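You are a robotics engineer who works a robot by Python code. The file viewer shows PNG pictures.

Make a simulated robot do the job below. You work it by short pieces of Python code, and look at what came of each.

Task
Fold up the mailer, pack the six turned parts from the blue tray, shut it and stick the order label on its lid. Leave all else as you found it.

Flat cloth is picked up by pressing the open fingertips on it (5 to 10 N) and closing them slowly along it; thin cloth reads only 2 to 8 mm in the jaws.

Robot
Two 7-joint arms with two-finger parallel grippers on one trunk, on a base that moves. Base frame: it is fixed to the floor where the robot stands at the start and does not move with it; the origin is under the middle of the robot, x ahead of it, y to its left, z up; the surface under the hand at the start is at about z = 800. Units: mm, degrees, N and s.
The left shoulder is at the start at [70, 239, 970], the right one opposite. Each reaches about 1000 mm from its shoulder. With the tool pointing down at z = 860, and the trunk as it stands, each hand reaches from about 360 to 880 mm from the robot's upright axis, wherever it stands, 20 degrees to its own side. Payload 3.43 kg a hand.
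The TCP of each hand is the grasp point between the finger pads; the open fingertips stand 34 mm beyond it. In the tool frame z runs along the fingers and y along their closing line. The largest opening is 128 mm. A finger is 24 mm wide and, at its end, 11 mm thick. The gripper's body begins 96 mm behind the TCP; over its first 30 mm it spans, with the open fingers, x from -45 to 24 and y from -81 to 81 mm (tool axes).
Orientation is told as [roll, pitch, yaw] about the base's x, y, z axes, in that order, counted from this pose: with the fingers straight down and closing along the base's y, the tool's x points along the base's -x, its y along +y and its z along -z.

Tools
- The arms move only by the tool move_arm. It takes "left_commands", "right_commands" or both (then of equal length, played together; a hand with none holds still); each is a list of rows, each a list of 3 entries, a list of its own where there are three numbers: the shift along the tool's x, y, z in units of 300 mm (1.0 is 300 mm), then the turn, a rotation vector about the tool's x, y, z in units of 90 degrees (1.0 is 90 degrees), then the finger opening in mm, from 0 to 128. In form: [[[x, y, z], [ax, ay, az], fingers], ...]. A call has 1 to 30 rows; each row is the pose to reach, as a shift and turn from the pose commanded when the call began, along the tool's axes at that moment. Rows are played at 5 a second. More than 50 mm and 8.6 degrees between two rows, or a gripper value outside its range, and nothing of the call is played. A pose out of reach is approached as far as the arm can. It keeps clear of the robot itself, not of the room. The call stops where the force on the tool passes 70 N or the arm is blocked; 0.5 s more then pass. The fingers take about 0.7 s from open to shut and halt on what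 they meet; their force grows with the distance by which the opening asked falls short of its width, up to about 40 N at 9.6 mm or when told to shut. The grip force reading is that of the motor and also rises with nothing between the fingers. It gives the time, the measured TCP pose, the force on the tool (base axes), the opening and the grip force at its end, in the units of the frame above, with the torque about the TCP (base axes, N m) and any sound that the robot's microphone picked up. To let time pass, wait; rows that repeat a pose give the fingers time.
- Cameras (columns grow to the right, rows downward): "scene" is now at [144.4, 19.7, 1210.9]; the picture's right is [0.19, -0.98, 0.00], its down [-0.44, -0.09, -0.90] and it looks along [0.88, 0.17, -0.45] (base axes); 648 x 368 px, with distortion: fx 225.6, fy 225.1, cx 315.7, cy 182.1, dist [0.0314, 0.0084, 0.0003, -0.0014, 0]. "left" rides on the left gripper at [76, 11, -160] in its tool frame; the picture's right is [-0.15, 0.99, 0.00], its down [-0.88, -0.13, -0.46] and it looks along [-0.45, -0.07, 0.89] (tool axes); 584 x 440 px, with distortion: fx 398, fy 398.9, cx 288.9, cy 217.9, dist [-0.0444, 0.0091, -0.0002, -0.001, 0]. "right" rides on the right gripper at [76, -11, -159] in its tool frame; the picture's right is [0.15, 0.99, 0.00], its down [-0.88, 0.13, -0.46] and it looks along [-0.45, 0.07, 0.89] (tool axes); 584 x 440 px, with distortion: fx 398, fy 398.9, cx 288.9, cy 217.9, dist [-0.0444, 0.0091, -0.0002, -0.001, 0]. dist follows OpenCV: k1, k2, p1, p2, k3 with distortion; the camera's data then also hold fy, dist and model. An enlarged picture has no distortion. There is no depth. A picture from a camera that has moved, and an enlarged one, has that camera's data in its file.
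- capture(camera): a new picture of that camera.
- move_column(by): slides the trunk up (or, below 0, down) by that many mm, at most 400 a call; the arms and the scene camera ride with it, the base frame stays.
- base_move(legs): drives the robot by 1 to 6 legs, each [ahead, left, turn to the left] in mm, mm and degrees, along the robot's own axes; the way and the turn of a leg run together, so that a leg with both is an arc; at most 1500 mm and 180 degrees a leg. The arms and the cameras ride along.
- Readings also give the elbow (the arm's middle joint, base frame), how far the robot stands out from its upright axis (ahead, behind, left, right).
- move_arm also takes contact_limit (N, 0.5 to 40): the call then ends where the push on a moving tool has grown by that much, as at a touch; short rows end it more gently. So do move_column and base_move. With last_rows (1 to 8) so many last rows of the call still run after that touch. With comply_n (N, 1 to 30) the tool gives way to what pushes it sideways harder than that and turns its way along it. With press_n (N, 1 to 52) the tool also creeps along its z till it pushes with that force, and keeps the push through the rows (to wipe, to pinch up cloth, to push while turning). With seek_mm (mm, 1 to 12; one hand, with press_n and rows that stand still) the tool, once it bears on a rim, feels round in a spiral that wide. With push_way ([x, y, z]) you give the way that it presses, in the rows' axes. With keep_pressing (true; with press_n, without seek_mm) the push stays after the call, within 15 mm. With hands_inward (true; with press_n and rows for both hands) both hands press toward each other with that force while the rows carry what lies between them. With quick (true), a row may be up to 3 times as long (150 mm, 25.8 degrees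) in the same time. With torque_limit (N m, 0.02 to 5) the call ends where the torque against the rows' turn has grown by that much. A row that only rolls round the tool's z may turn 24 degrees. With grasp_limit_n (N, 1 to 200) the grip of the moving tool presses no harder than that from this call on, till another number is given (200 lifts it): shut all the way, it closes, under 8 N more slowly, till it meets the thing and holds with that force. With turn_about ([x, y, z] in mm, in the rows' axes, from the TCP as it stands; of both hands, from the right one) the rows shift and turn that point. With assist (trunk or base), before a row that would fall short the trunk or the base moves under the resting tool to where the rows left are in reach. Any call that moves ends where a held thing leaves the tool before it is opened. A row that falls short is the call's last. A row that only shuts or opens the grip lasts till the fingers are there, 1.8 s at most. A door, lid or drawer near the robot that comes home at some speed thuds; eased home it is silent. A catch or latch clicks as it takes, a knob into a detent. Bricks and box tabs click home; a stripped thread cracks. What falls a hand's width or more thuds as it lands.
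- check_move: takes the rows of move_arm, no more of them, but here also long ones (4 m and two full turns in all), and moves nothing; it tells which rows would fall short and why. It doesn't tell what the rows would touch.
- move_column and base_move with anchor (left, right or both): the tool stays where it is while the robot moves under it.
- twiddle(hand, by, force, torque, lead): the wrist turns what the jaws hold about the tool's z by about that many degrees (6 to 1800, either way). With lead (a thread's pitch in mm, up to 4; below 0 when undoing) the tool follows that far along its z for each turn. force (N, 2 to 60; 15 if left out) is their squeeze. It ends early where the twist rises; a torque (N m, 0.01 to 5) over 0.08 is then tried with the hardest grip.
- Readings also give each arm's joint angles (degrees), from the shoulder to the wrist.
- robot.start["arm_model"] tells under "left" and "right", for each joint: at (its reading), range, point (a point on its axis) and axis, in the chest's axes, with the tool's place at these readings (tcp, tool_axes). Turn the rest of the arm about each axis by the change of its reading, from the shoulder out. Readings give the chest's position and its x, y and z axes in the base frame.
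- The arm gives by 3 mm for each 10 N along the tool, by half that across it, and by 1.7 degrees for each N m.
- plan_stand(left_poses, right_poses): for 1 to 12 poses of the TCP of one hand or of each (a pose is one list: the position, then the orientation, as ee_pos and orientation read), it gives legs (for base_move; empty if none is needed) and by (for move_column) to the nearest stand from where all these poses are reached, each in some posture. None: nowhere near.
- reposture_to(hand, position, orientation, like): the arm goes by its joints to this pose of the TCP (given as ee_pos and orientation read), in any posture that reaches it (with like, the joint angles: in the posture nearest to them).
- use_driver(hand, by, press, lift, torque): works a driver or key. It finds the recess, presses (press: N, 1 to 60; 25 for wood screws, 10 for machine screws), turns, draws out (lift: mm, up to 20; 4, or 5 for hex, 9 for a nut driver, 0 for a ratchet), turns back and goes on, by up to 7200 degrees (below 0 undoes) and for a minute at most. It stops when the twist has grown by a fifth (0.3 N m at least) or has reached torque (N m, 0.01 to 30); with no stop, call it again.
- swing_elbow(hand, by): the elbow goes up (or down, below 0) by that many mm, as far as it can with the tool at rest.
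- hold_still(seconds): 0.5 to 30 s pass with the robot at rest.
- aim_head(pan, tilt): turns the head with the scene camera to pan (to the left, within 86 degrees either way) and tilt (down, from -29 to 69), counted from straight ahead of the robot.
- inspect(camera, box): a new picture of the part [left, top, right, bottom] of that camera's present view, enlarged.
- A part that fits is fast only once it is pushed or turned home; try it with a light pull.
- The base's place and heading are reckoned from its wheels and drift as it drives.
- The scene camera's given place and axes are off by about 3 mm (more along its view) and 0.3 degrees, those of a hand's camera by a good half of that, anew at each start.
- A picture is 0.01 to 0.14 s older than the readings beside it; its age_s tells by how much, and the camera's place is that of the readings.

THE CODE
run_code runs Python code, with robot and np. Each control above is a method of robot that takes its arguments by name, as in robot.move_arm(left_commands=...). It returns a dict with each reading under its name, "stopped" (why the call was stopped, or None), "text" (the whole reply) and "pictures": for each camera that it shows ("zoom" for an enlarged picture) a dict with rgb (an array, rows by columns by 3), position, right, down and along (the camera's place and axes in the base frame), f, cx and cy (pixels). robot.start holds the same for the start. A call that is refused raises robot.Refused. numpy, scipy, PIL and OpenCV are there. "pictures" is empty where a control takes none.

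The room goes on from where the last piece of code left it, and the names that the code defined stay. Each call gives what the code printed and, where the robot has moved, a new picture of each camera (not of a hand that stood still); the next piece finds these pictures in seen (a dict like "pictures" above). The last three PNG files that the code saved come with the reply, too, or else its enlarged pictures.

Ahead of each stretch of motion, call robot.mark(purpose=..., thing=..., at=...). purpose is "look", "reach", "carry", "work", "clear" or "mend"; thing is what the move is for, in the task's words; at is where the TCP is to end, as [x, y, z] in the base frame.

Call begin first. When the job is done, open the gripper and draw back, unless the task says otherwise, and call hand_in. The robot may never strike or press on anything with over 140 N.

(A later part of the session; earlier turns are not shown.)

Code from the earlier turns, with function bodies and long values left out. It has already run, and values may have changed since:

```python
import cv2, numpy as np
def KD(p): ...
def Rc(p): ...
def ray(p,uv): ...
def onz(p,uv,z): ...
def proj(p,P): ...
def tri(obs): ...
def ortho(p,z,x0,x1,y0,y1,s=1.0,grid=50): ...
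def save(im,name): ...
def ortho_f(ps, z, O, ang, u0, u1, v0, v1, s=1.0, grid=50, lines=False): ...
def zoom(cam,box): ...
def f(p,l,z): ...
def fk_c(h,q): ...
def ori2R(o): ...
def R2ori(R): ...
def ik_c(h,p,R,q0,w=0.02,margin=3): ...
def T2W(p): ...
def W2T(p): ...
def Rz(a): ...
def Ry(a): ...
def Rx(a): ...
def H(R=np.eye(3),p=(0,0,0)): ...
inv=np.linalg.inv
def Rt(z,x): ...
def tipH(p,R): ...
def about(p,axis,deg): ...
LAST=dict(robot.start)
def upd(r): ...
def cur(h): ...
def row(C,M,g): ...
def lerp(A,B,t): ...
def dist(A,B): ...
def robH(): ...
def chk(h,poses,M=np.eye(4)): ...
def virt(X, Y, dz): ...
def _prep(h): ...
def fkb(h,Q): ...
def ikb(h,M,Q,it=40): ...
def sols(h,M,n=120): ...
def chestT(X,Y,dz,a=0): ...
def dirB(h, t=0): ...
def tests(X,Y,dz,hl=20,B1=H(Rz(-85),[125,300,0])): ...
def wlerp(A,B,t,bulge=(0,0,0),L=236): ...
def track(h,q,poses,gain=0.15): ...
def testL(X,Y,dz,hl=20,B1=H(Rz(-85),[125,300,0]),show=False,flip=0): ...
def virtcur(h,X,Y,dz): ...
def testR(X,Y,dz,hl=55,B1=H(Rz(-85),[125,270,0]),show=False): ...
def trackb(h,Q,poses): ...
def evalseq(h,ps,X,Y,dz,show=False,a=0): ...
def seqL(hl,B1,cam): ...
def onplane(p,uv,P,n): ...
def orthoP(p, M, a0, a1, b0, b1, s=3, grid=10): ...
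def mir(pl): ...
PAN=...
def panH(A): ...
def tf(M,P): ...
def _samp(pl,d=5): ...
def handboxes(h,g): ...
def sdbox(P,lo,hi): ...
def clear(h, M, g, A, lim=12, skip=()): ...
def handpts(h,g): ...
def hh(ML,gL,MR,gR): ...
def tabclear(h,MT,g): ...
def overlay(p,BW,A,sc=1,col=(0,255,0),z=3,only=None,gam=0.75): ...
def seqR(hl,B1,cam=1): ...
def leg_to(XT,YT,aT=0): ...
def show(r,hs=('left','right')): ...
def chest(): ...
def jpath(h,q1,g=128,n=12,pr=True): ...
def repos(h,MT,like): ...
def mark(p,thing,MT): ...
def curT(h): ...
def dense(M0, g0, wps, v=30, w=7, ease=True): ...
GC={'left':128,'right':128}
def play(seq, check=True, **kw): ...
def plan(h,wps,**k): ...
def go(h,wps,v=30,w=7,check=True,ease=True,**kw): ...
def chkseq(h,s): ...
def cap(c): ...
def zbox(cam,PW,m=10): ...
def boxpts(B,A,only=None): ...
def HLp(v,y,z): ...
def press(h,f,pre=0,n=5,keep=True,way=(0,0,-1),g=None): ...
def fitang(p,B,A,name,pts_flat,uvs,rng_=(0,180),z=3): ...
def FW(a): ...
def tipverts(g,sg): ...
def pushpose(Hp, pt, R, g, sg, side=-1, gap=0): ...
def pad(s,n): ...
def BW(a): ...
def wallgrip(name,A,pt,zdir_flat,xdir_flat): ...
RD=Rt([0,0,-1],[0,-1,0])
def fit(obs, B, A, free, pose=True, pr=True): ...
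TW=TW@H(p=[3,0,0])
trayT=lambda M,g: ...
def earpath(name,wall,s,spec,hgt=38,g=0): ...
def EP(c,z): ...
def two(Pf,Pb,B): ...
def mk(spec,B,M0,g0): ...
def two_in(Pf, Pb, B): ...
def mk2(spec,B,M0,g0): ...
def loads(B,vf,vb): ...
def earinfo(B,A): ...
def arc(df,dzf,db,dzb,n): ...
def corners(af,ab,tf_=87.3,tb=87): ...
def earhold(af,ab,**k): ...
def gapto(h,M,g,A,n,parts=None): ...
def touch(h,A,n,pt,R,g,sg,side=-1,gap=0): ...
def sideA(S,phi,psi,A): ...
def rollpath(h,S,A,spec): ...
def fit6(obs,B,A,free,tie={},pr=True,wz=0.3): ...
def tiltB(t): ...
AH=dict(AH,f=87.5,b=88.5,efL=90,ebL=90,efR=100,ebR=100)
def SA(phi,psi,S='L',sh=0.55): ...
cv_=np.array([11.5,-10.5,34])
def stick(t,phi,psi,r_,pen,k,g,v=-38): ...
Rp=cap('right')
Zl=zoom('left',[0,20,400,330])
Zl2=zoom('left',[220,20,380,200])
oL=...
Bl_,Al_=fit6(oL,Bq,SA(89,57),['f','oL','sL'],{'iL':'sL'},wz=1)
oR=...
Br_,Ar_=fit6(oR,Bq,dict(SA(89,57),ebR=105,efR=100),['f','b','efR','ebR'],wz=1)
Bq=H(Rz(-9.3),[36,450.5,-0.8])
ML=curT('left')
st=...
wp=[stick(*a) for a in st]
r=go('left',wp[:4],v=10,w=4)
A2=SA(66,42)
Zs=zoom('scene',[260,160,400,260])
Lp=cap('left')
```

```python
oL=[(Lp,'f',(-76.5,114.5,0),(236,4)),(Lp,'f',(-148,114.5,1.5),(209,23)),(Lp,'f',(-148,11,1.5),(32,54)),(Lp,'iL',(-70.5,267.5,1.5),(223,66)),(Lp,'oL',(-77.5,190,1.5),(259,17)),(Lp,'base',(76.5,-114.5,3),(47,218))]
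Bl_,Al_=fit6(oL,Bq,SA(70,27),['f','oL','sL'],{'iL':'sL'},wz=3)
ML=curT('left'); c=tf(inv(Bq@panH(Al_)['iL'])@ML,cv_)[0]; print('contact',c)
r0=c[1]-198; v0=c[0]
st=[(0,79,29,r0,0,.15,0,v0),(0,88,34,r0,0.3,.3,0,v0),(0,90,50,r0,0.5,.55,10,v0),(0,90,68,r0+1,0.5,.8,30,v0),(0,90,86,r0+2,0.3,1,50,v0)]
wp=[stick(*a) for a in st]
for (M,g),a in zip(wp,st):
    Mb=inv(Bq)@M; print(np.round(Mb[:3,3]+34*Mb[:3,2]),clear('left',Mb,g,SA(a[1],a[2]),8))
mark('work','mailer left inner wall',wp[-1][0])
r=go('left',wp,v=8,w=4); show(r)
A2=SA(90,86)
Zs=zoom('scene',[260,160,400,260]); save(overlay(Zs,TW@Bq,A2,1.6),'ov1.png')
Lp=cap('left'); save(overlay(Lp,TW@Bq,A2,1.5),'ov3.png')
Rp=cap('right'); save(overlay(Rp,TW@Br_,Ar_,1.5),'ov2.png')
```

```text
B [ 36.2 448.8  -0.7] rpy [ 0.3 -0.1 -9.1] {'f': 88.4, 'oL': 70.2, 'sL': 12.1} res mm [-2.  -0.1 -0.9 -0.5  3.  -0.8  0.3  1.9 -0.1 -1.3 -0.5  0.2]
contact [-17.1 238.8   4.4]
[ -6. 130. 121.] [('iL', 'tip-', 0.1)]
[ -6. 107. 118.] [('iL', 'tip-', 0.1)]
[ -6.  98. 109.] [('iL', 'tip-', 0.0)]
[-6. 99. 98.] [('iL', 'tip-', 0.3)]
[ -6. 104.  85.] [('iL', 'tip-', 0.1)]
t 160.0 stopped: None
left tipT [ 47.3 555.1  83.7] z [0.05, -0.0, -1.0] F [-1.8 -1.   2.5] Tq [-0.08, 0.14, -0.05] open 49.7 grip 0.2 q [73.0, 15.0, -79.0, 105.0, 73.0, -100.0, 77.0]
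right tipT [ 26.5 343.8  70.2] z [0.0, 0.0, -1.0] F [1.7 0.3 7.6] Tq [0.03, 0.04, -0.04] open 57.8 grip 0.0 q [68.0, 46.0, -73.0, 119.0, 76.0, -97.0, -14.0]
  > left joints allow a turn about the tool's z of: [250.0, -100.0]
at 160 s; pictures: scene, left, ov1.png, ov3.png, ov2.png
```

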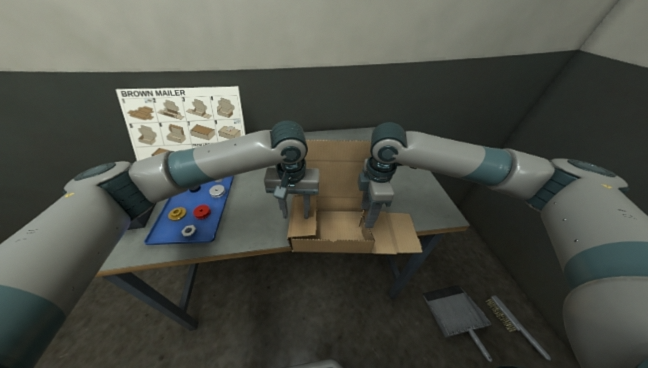

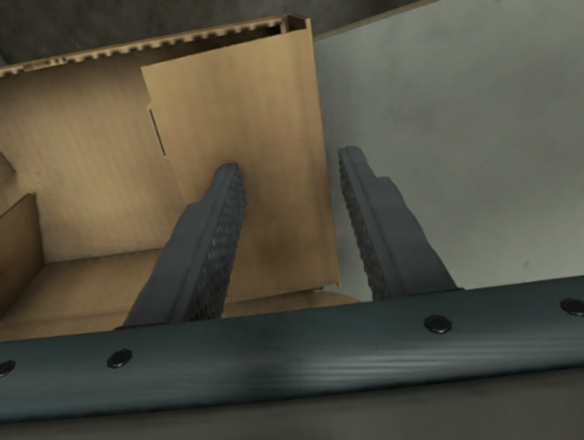

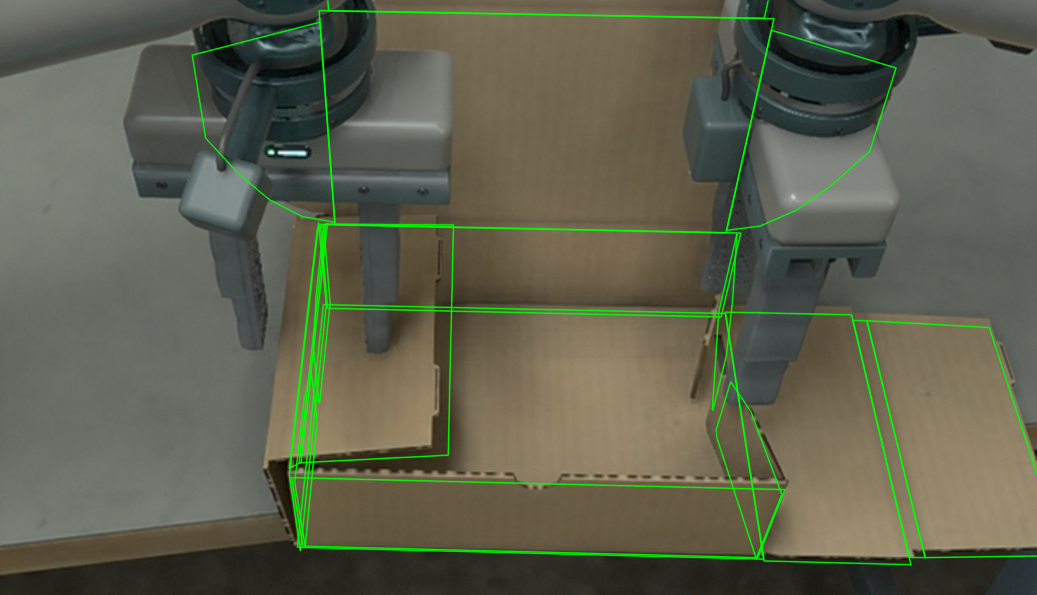

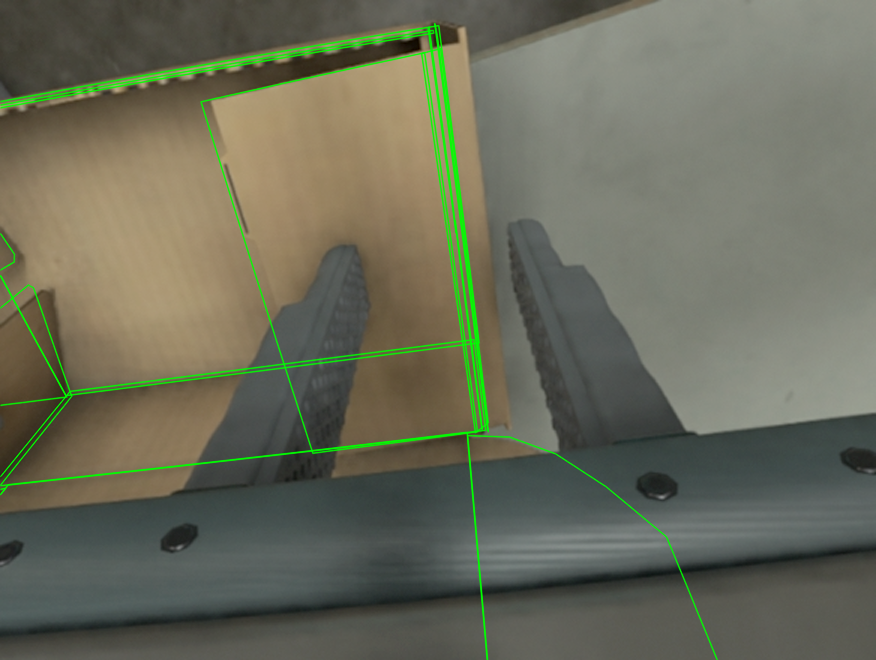

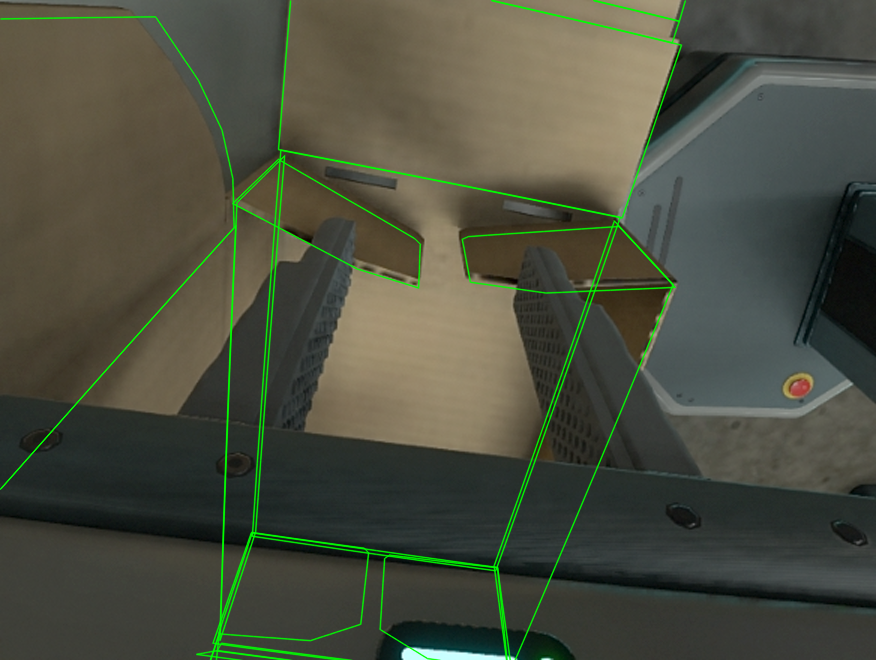

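```python
Zl=zoom('left',[110,0,370,110]); save(np.clip((Zl['rgb']/255.)**0.7*255,0,255).astype(np.uint8),'a.png')
oL=[(Lp,'f',(-148,114.5,1.5),(282,21)),(Lp,'f',(-148,11,1.5),(62,62)),(Lp,'iL',(-70.5,267.5,0),(141,68)),(Lp,'oL',(-77.5,190,0),(310,19)),(Lp,'oL',(77.5,190,0),(340,286)),(Lp,'base',(76.5,-114.5,3),(45,263)),(Lp,'iL',(-25,270,0),(165,155))]
Bl_,Al_=fit6(oL,Bq,SA(83,92),['f','oL','sL','iL'],wz=5)
ML=curT('left'); g=50
print('inner tip on wall',tf(inv(Bl_@panH(Al_)['iL'])@ML,tipverts(g,-1)).round(1).tolist())
print('tips in box',tf(inv(Bl_)@ML,tipverts(g,-1)).round(1).tolist(),tf(inv(Bl_)@ML,tipverts(g,1)).round(1).tolist())
print('outer wall top',tf(panH(Al_)['oL'],[0,190,0]),'h3',tf(panH(Al_)['iL'],[0,198,1.5]))
```

```text
B [ 35.8 447.2  -0.8] rpy [ 0.2  0.2 -8.8] {'f': 88.6, 'oL': 82.7, 'sL': 92.6, 'iL': 1.9} res mm [-1.4  0.4  2.2 -1.   0.6 -1.3 -0.9 -0.  -0.5 -1.  -0.7  1.1  0.6  1.4]
inner tip on wall [[5.9, 233.0, -6.9], [5.9, 243.5, -6.4], [-17.0, 232.8, -5.8], [-17.1, 243.3, -5.2]]
tips in box [[5.9, 83.7, 84.6], [5.9, 73.2, 84.6], [-17.0, 83.8, 83.5], [-17.1, 73.3, 83.5]] [[6.3, 133.7, 84.6], [6.4, 144.2, 84.6], [-16.7, 133.8, 83.5], [-16.6, 144.3, 83.5]]
outer wall top [[  0.  127.7  73.7]] h3 [[  0.  118.2  74.6]]
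at 160 s; pictures: a.png
```

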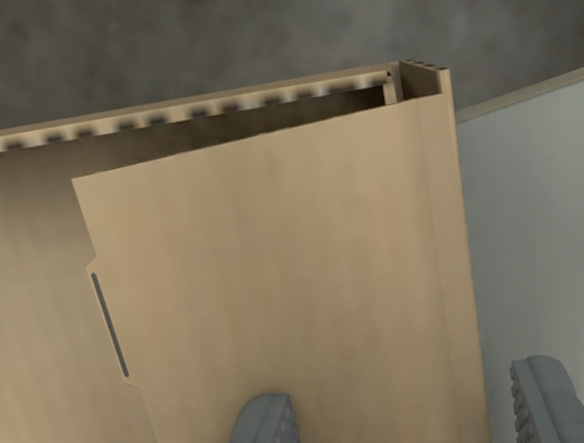

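```python
Bq=H(Rz(-8.9),[35.9,447.4,-0.8]); ML=curT('left')
def straddle(B,S,phi,psi,r_,gap,v,R,sh=0.52):
    sg=1 if S=='L' else -1
    h2=min(psi*sh,88); A_=dict(AH,**{'o'+S:phi,'s'+S:h2,'i'+S:psi-h2}); Hs=panH(A_)
    P=tf(Hs['i'+S],[v,sg*(198+r_),0])[0]; yo=abs(tf(Hs['o'+S],[v,sg*190,0])[0][1]); yo=max(yo,118.5)+gap
    g=yo-abs(P[1]); return B@tipH([v,sg*(yo+abs(P[1]))/2,P[2]],R),g,A_
Rv=Rt([0.03,0,-1],[-1,0,0])
print(tf(inv(Bq@panH(SA(83,95,sh=.52))['iL'])@ML,[0,-25,34]))
r0=36
sp=[(86,102,r0,9),(89,112,r0,8),(90,125,r0,5),(90,140,r0,2.5),(90,155,r0,1),(90,166,r0,0.5)]
wp=[straddle(Bq,'L',a,b,c,d,-5.5,Rv) for a,b,c,d in sp]
for M,g,A_ in wp:
    Mb=inv(Bq)@M; print(np.round(Mb[:3,3]+34*Mb[:3,2],1),round(g,1),clear('left',Mb,g,A_,4),hh(M,g,curT('right'),58))
mark('work','mailer left inner wall',wp[-1][0])
r=go('left',[(M,g) for M,g,_ in wp],v=5,w=3); show(r)
A2=wp[-1][2]
Zs=zoom('scene',[260,160,400,260]); save(overlay(Zs,TW@Bq,A2,1.6),'ov1.png')
Lp=cap('left'); save(overlay(Lp,TW@Bq,A2,1.5),'ov3.png')
```

```text
[[ -5.5 235.5  -1.8]]
[ -5.5 106.4  76. ] 52.4 [('iL', 'tip-', 0.1)] 99
[ -5.5 102.6  67.3] 50.4 [('iL', 'tip-', 0.2)] 95
[ -5.5 101.4  58.5] 44.1 [('iL', 'tip-', 0.2)] 94
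[ -5.5 103.   50.3] 35.9 [('oL', 'tip+', 2.5), ('sL', 'tip+', 2.5), ('iL', 'tip-', 0.3)] 95
[ -5.5 106.   43.8] 27.0 [('efL', 'tip+', 3.5), ('ebL', 'tip+', 3.5), ('oL', 'tip+', 1.0), ('sL', 'tip+', 1.0), ('iL', 'tip-', 0.3)] 98
[ -5.5 108.9  40.4] 20.1 [('efL', 'tip+', 3.0), ('ebL', 'tip+', 3.0), ('oL', 'tip+', 0.5), ('sL', 'tip+', 0.5), ('iL', 'tip-', 0.2)] 101
t 163.0 stopped: stopped in row 11 (left hand): the held thing left the tool; the commanded pose is now the measured one
left tipT [ 47.4 552.9  44.3] z [0.03, -0.0, -1.0] F [ 0.3 -1.3  1. ] Tq [-0.06, 0.03, -0.03] open 23.0 grip 1.0 q [70.0, 15.0, -80.0, 103.0, 70.0, -98.0, 76.0]
right tipT [ 26.  343.5  70.5] z [0.0, 0.0, -1.0] F [ 0.8 -0.4  1.2] Tq [-0.02, 0.0, -0.04] open 58.8 grip 0.2 q [68.0, 46.0, -73.0, 120.0, 77.0, -97.0, -13.0]
  > left joints allow a turn about the tool's z of: [250.0, -100.0]
  > stopped in row 11 (left hand): the held thing left the tool; the commanded pose is now the measured one
at 164 s; pictures: scene, left, ov1.png, ov3.png
```

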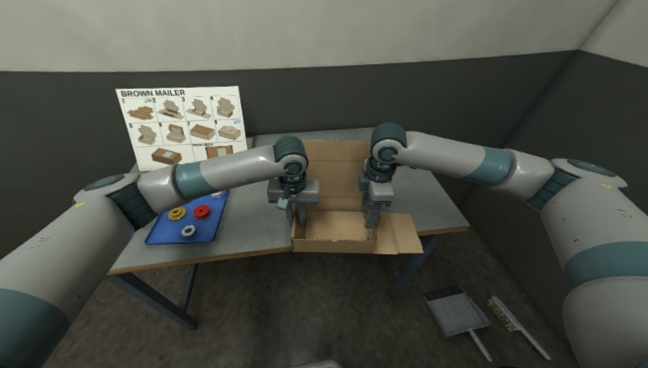

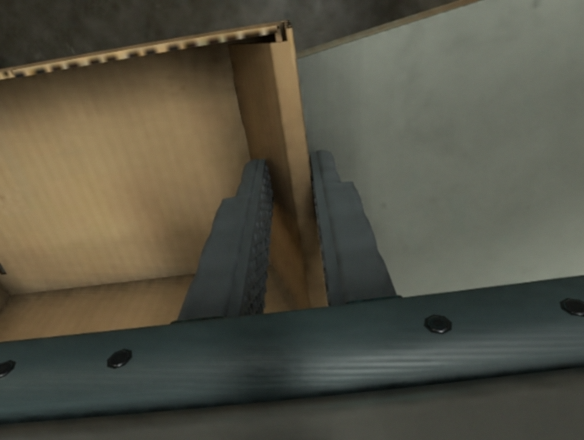

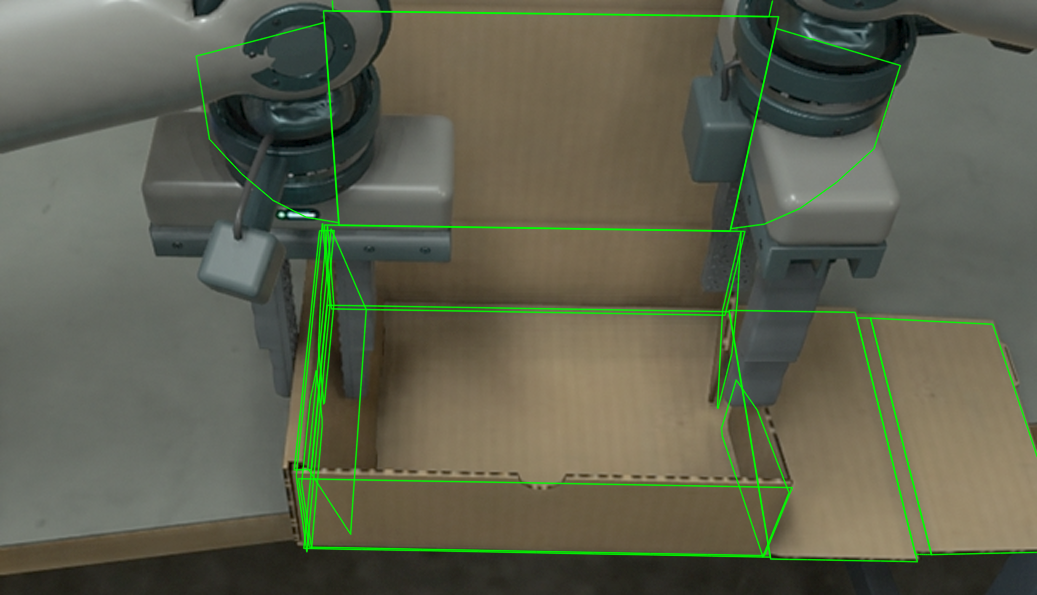

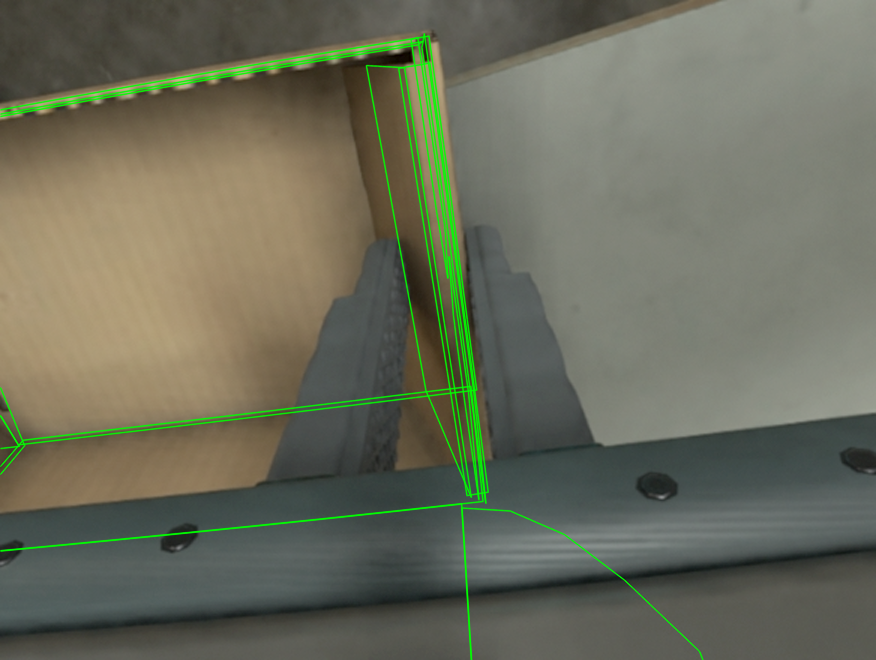

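```python
GC['left']=23; GC['right']=58.4
Rp=cap('right'); save(overlay(Rp,TW@Br_,Ar_,1.5),'ov2.png')
Zl=zoom('left',[200,0,380,135]); save(np.clip((Zl['rgb']/255.)**0.6*255,0,255).astype(np.uint8),'a.png')
print(tf(inv(Bq)@curT('left'),tipverts(23,-1)).round(1).tolist(),tf(inv(Bq)@curT('left'),tipverts(23,1)).round(1).tolist())
```

```text
[[6.6, 94.6, 45.4], [6.6, 84.1, 45.4], [-16.4, 94.5, 44.8], [-16.4, 84.0, 44.7]] [[6.5, 117.6, 45.5], [6.4, 128.1, 45.5], [-16.5, 117.5, 44.8], [-16.6, 128.0, 44.8]]
at 164 s; pictures: ov2.png, a.png
```

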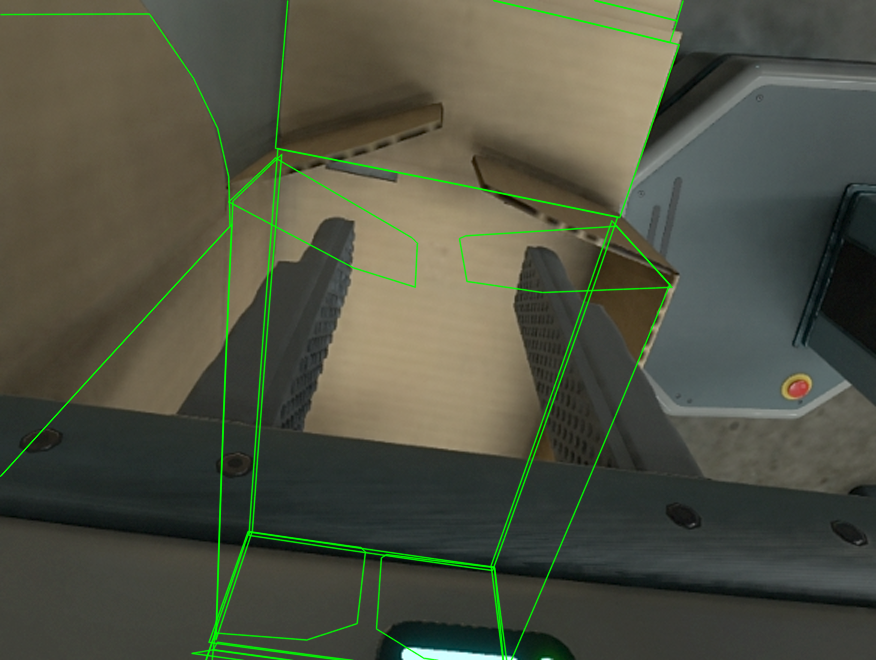

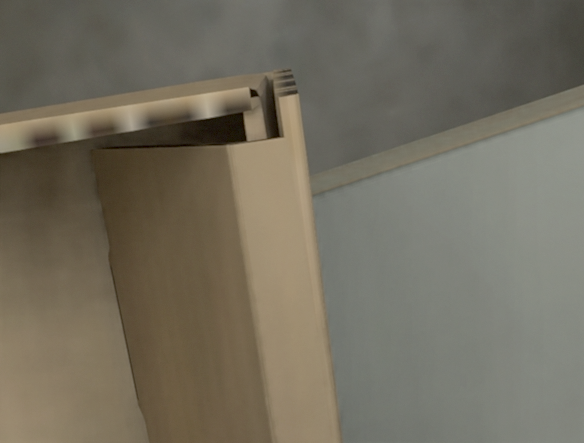

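```python
import inspect as _ins
for k,v in PAN.items(): print(k,v)
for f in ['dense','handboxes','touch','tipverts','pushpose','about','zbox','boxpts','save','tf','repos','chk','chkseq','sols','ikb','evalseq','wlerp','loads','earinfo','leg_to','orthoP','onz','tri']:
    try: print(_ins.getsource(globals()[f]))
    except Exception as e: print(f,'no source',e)
print(AH, Rv, RD, GC)
ps=cap('scene'); pl=cap('left'); pr=cap('right')
save(cv2.resize(ps['rgb'],None,fx=2,fy=2,interpolation=cv2.INTER_CUBIC),'s.png')
save(cv2.resize(pl['rgb'],None,fx=2,fy=2,interpolation=cv2.INTER_CUBIC),'l.png')
save(cv2.resize(pr['rgb'],None,fx=2,fy=2,interpolation=cv2.INTER_CUBIC),'r.png')
```

```text
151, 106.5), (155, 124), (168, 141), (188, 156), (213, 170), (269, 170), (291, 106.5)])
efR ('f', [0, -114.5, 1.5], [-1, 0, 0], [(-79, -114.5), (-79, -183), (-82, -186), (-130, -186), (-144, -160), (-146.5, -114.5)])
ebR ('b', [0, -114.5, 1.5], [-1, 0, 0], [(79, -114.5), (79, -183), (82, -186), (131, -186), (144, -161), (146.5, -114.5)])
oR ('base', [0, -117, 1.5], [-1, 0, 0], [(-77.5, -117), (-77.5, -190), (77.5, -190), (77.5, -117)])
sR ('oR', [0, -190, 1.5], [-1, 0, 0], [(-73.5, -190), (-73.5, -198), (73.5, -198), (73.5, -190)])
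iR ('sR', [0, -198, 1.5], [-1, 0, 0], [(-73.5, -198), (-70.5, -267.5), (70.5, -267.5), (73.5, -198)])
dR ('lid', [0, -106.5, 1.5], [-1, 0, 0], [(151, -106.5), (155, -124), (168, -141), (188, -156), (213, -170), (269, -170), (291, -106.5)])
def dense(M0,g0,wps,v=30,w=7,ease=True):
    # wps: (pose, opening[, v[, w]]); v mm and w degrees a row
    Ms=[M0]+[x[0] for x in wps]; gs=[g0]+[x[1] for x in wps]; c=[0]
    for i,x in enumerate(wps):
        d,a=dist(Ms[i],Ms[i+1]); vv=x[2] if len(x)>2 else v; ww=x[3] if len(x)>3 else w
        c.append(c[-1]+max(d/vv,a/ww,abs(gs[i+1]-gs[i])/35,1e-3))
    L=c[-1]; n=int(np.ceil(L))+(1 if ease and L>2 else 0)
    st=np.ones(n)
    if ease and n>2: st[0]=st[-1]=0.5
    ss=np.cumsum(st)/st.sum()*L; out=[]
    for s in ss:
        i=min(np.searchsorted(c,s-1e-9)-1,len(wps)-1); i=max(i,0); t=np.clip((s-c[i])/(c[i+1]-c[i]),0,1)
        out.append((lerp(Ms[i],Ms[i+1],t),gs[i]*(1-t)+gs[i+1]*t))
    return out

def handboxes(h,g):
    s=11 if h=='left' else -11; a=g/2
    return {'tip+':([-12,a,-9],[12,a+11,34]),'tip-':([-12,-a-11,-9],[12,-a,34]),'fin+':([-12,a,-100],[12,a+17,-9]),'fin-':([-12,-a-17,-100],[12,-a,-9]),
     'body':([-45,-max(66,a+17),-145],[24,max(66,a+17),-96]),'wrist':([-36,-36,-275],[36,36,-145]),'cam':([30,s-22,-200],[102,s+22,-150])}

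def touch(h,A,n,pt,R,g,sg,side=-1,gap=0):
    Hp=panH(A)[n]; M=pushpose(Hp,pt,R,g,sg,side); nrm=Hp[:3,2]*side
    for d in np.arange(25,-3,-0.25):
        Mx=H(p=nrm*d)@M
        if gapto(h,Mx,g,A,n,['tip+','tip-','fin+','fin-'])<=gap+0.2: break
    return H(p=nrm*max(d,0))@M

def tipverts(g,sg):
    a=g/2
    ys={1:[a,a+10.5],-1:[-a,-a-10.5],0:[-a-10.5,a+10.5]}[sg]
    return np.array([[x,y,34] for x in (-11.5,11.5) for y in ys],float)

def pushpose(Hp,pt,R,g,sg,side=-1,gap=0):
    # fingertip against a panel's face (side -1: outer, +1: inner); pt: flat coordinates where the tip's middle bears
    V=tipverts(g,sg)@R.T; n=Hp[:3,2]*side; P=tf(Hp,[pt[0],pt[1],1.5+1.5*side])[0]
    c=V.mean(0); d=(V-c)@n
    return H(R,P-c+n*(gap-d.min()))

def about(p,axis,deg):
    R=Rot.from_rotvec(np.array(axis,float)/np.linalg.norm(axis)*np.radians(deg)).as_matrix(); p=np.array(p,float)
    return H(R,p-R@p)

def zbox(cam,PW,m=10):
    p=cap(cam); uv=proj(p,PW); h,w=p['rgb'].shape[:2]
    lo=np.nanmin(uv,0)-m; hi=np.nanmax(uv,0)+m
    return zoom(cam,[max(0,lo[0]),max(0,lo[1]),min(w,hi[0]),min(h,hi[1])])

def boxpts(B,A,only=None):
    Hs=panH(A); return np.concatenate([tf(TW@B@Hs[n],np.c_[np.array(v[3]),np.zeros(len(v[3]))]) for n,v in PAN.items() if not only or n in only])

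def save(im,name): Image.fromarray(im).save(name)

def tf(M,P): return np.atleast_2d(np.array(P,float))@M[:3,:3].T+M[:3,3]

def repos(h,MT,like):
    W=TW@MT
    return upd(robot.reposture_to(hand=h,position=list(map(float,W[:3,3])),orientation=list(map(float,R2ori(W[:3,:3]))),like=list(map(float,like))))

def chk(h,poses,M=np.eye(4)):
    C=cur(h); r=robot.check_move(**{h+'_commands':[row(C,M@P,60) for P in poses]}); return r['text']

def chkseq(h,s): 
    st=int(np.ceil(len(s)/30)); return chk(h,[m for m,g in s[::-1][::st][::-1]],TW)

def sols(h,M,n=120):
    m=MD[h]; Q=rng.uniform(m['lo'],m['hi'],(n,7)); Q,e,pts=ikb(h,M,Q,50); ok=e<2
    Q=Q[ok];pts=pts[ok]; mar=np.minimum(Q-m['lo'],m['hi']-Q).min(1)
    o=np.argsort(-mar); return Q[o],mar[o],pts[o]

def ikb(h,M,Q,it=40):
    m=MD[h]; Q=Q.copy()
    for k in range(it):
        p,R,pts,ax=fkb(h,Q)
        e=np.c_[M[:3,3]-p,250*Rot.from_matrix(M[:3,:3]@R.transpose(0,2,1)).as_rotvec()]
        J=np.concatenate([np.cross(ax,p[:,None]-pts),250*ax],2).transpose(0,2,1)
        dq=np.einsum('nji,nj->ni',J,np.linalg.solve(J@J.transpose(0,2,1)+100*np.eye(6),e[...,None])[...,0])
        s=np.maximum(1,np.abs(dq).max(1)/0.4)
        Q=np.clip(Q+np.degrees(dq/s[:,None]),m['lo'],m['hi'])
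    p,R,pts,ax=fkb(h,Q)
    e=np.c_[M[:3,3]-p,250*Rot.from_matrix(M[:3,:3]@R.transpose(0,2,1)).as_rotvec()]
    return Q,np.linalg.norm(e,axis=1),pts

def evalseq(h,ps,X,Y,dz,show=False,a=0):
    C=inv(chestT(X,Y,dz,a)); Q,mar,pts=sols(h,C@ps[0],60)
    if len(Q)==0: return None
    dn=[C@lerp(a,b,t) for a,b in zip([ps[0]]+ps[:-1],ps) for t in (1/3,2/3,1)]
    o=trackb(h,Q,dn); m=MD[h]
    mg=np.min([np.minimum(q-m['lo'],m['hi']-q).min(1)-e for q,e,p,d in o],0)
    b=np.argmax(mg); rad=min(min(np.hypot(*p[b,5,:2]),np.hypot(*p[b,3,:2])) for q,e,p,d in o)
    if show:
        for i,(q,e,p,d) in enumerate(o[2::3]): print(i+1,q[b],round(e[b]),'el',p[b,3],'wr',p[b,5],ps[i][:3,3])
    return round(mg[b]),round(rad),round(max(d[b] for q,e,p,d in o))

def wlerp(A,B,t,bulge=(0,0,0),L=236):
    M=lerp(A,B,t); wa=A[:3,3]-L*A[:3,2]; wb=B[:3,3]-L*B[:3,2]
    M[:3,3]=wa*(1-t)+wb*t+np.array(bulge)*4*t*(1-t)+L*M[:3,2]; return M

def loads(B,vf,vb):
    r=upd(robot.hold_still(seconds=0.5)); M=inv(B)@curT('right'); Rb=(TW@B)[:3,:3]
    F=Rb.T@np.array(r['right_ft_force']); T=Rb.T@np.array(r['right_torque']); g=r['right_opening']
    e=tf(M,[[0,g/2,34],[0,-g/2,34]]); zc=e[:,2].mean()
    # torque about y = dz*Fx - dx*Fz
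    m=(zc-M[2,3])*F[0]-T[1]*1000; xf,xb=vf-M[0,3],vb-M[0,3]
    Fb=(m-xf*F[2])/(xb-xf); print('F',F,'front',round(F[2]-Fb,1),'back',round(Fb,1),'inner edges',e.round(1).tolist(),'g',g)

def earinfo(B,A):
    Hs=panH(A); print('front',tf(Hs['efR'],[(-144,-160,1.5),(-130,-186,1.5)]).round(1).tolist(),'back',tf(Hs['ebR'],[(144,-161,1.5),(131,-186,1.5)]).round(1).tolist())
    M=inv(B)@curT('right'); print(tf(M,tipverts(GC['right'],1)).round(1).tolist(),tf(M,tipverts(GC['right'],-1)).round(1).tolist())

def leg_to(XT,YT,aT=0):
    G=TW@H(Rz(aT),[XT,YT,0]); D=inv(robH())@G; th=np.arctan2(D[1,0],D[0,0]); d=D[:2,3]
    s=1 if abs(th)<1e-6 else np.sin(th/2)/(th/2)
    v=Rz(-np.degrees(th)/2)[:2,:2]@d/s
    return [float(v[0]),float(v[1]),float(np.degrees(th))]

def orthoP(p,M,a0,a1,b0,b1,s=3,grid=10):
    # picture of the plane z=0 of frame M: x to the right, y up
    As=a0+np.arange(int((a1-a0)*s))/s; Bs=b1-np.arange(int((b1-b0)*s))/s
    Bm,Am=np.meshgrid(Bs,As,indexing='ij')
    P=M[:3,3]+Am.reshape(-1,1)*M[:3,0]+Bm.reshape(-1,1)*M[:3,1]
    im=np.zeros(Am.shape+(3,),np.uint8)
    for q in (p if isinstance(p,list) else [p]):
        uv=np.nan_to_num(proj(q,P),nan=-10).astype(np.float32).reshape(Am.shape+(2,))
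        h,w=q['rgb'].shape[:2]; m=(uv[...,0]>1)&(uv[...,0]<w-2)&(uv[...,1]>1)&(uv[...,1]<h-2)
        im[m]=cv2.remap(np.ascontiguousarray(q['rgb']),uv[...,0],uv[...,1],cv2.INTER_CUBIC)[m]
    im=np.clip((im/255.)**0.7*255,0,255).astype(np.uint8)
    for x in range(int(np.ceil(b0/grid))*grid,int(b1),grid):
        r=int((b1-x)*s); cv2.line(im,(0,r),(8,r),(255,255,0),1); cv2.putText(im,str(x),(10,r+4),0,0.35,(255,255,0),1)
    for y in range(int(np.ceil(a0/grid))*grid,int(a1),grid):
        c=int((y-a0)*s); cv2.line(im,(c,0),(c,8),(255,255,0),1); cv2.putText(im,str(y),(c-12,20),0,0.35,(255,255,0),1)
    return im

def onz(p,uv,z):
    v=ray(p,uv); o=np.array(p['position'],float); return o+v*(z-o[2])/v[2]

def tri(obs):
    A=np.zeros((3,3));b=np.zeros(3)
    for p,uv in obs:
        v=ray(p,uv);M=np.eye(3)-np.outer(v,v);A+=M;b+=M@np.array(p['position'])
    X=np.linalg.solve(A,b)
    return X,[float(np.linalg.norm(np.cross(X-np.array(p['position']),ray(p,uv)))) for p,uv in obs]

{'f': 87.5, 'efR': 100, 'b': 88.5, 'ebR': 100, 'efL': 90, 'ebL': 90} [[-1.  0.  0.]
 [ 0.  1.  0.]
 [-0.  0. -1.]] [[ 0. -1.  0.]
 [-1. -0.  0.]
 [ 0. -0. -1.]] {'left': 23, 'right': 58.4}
at 164 s; pictures: s.png, l.png, r.png
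```

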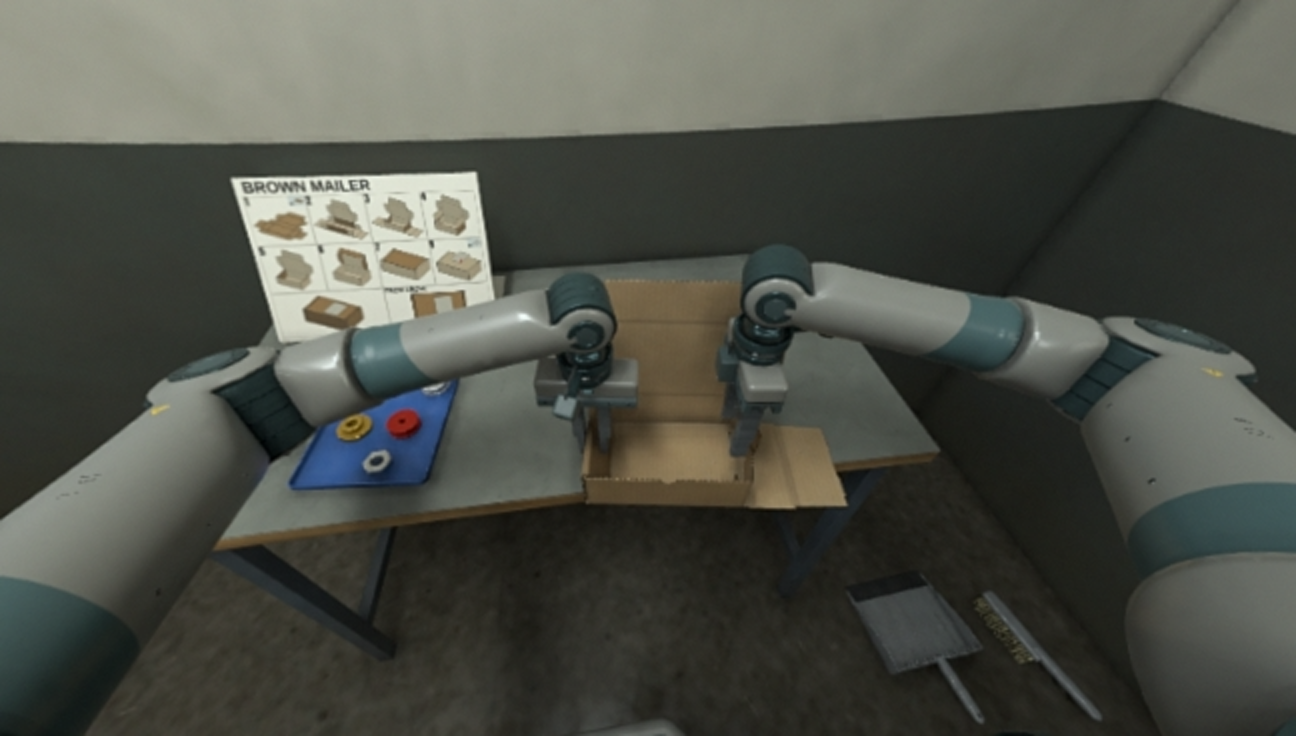

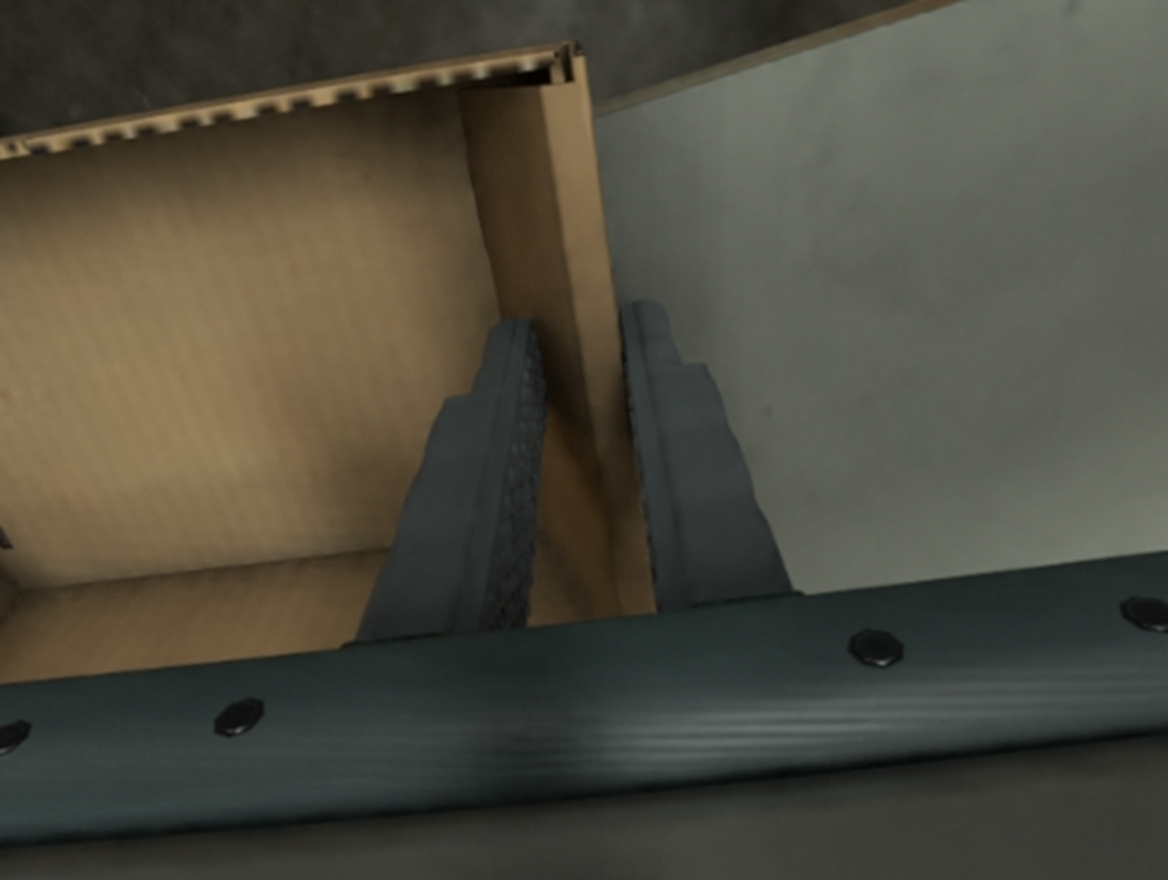

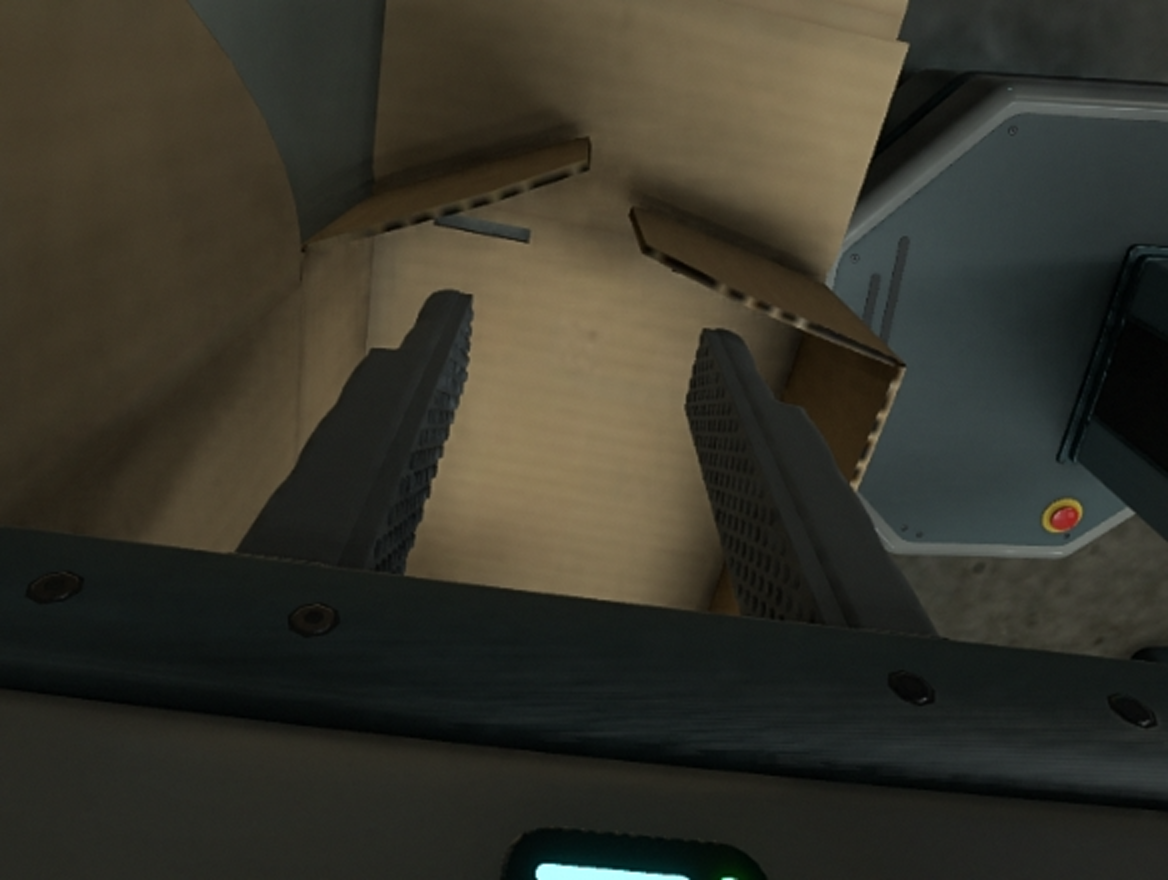

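```python
M0=inv(Bq)@curT('left'); print(tf(M0,[[0,0,34],[0,11.5,34],[0,-11.5,34]]).round(1))
yo=118.2
wps=[(Bq@tipH([-5,yo-17/2,42],Rv),17),(Bq@tipH([-5,yo-11/2,40],Rv),11)]
mark('work','left inner wall of the mailer',wps[-1][0])
s=[(Bq@tipH([-5,yo-g/2,z],Rv),g) for g,z in [(20,43.5),(17,42),(14,41),(11,40),(7,40),(7,40)]]
s=[(Bq@tipH([-5,yo-max(g,10)/2,z],Rv),g) for g,z in [(20,43.5),(17,42),(14,41),(11,40),(7,40),(4,40),(4,40)]]
r=play({'left':s}); show(r)
```

```text
[[ -5.  106.   45.1]
 [ -5.  117.5  45.1]
 [ -4.9  94.5  45.1]]
t 165.2 stopped: None
left tipT [ 49.2 558.3  44.9] z [0.03, -0.02, -1.0] F [-2.1 -3.9  9.8] Tq [-0.56, -0.22, 0.02] open 17.7 grip 23.0 q [70.0, 16.0, -80.0, 103.0, 70.0, -97.0, 75.0]
right tipT [ 26.  343.8  70. ] z [0.0, 0.0, -1.0] F [0.4 0.5 0. ] Tq [-0.01, 0.03, 0.01] open 58.7 grip 0.0 q [68.0, 46.0, -73.0, 119.0, 76.0, -97.0, -14.0]
  > left joints allow a turn about the tool's z of: [250.0, -100.0]
at 165 s; pictures: scene, left
```

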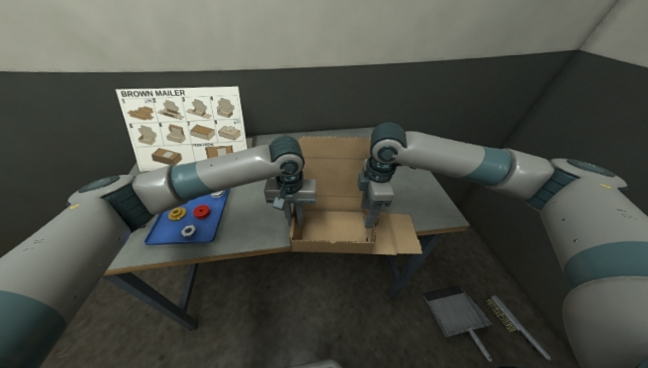

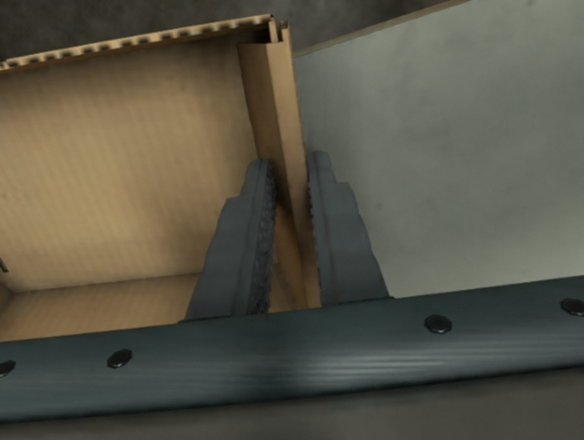

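```python
z1=zoom('left',[200,0,350,113]); z2=zoom('left',[190,120,390,320]); z3=zoom('scene',[275,195,355,260])
def g_(p,gam=0.7): return np.clip((p['rgb']/255.)**gam*255,0,255).astype(np.uint8)
save(g_(z1),'a.png'); save(g_(z2),'b.png'); save(g_(z3),'c.png')
print(z1['rgb'].shape)
for k in ['base','f','b','lid','tuck','efL','ebL','oL','sL','iL']: print(k,PAN[k])
```

```text
(443, 584, 3)
base (None, None, None, [(-76.5, -117), (76.5, -117), (76.5, 117), (-76.5, 117)])
f ('base', [-76.5, 0, 1.5], [0, 1, 0], [(-76.5, -114.5), (-148, -114.5), (-148, 114.5), (-76.5, 114.5)])
b ('base', [76.5, 0, 1.5], [0, -1, 0], [(76.5, -114.5), (149, -114.5), (149, 114.5), (76.5, 114.5)])
lid ('b', [149, 0, 1.5], [0, -1, 0], [(149, -106.5), (298, -106.5), (298, 106.5), (149, 106.5)])
tuck ('lid', [298, 0, 1.5], [0, -1, 0], [(298, -102), (345, -102), (359, -96), (365, -82), (365, 82), (359, 96), (345, 102), (298, 102)])
efL ('f', [0, 114.5, 1.5], [1, 0, 0], [(-79, 114.5), (-79, 183), (-82, 186), (-130, 186), (-144, 160), (-146.5, 114.5)])
ebL ('b', [0, 114.5, 1.5], [1, 0, 0], [(79, 114.5), (79, 183), (82, 186), (131, 186), (144, 161), (146.5, 114.5)])
oL ('base', [0, 117, 1.5], [1, 0, 0], [(-77.5, 117), (-77.5, 190), (77.5, 190), (77.5, 117)])
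sL ('oL', [0, 190, 1.5], [1, 0, 0], [(-73.5, 190), (-73.5, 198), (73.5, 198), (73.5, 190)])
iL ('sL', [0, 198, 1.5], [1, 0, 0], [(-73.5, 198), (-70.5, 267.5), (70.5, 267.5), (73.5, 198)])
at 165 s; pictures: a.png, b.png, c.png
```

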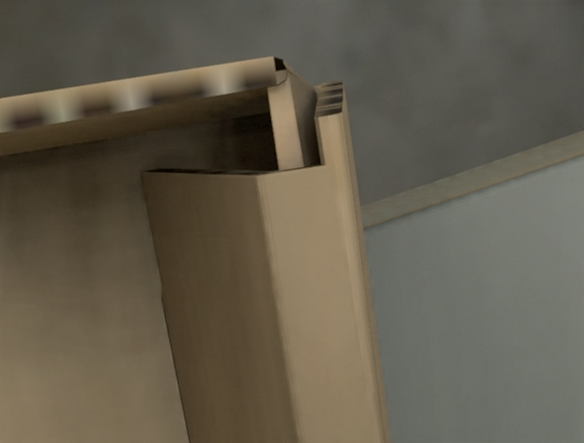

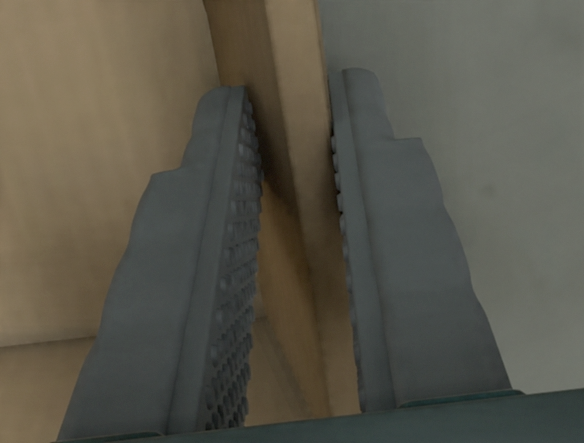

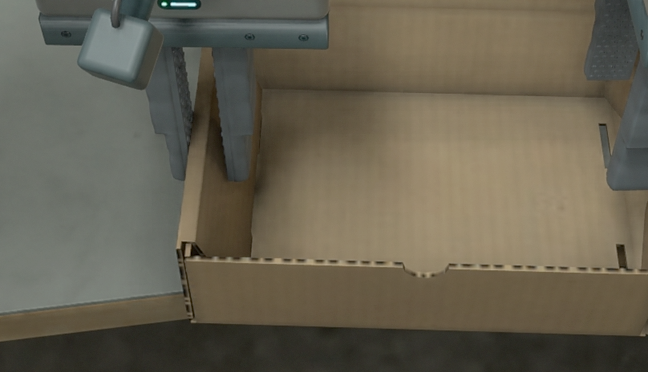

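```python
CM={'left':s[-1][0].copy(),'right':curT('right')}
def plan(h,wps,**k): return dense(CM[h],GC[h],wps,**k)
def play(seq,check=True,**kw):
    n=max(len(s) for s in seq.values()); seq={h:s+[s[-1]]*(n-len(s)) for h,s in seq.items()}
    k=int(np.ceil(n/30)); cuts=np.linspace(0,n,k+1).round().astype(int)
    for a,b in zip(cuts[:-1],cuts[1:]):
        cmd={h+'_commands':[row(CM[h],M,g) for M,g in s[a:b]] for h,s in seq.items()}
        if check:
            t=robot.check_move(**cmd)['text']
            if 'fall short' in t: raise RuntimeError('rows %d..%d: '%(a,b)+t)
        r=upd(robot.move_arm(**cmd,**kw))
        for h,s in seq.items(): GC[h]=s[b-1][1]; CM[h]=s[b-1][0].copy()
        if r['stopped']:
            for h in CM: CM[h]=curT(h)
            break
    return r
def sync():
    for h in CM: CM[h]=curT(h)
def inB(B,h):
    M=inv(B)@curT(h); g=LAST[h+'_opening']; C=inv(B)@CM[h]
    print(h,'tip in box',tf(M,[0,0,34])[0].round(1),'pads',tf(M,[[0,g/2,34],[0,-g/2,34]]).round(1).tolist(),'cmd tip',tf(C,[0,0,34])[0].round(1))
s=[]
for psi,r_ in [(163,31),(161,38),(160,48),(160,57),(160,60)]:
    M,g,A_=straddle(Bq,'L',90,psi,r_,1.0,-5,Rv); s.append((M,g)); print(tf(inv(Bq)@M,[0,0,34])[0].round(1),round(g,1))
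z0=tf(inv(Bq)@s[-1][0],[0,0,34])[0][2]
for g,dz in [(26,-1),(21,-1.5),(15,-1.5),(9,-1.5),(3,-1.5),(3,-1.5)]: s.append((Bq@tipH([-5,118.2-max(g,10)/2,z0+dz],Rv),g))
mark('work','left inner wall of the mailer',s[-1][0])
r=play({'left':s}); show(r,['left']); inB(Bq,'left')
```

```text
[ -5. 109.  46.] 21.0
[ -5.  107.4  39.9] 24.2
[ -5.  105.4  30.9] 28.3
[ -5.  103.8  22.4] 31.3
[ -5.  103.3  19.6] 32.4
t 167.8 stopped: None
left tipT [ 48.4 558.5  19.9] z [0.03, -0.03, -1.0] F [-0.5 -1.6  9.5] Tq [-0.67, 0.17, -0.03] open 18.7 grip 22.3 q [68.0, 16.0, -81.0, 102.0, 68.0, -95.0, 74.0]
  > left joints allow a turn about the tool's z of: [250.0, -110.0]
left tip in box [ -4.9 111.7  20.7] pads [[-4.8, 121.0, 20.5], [-4.9, 102.3, 20.9]] cmd tip [ -5.  113.2  18.1]
at 168 s; pictures: scene, left
```

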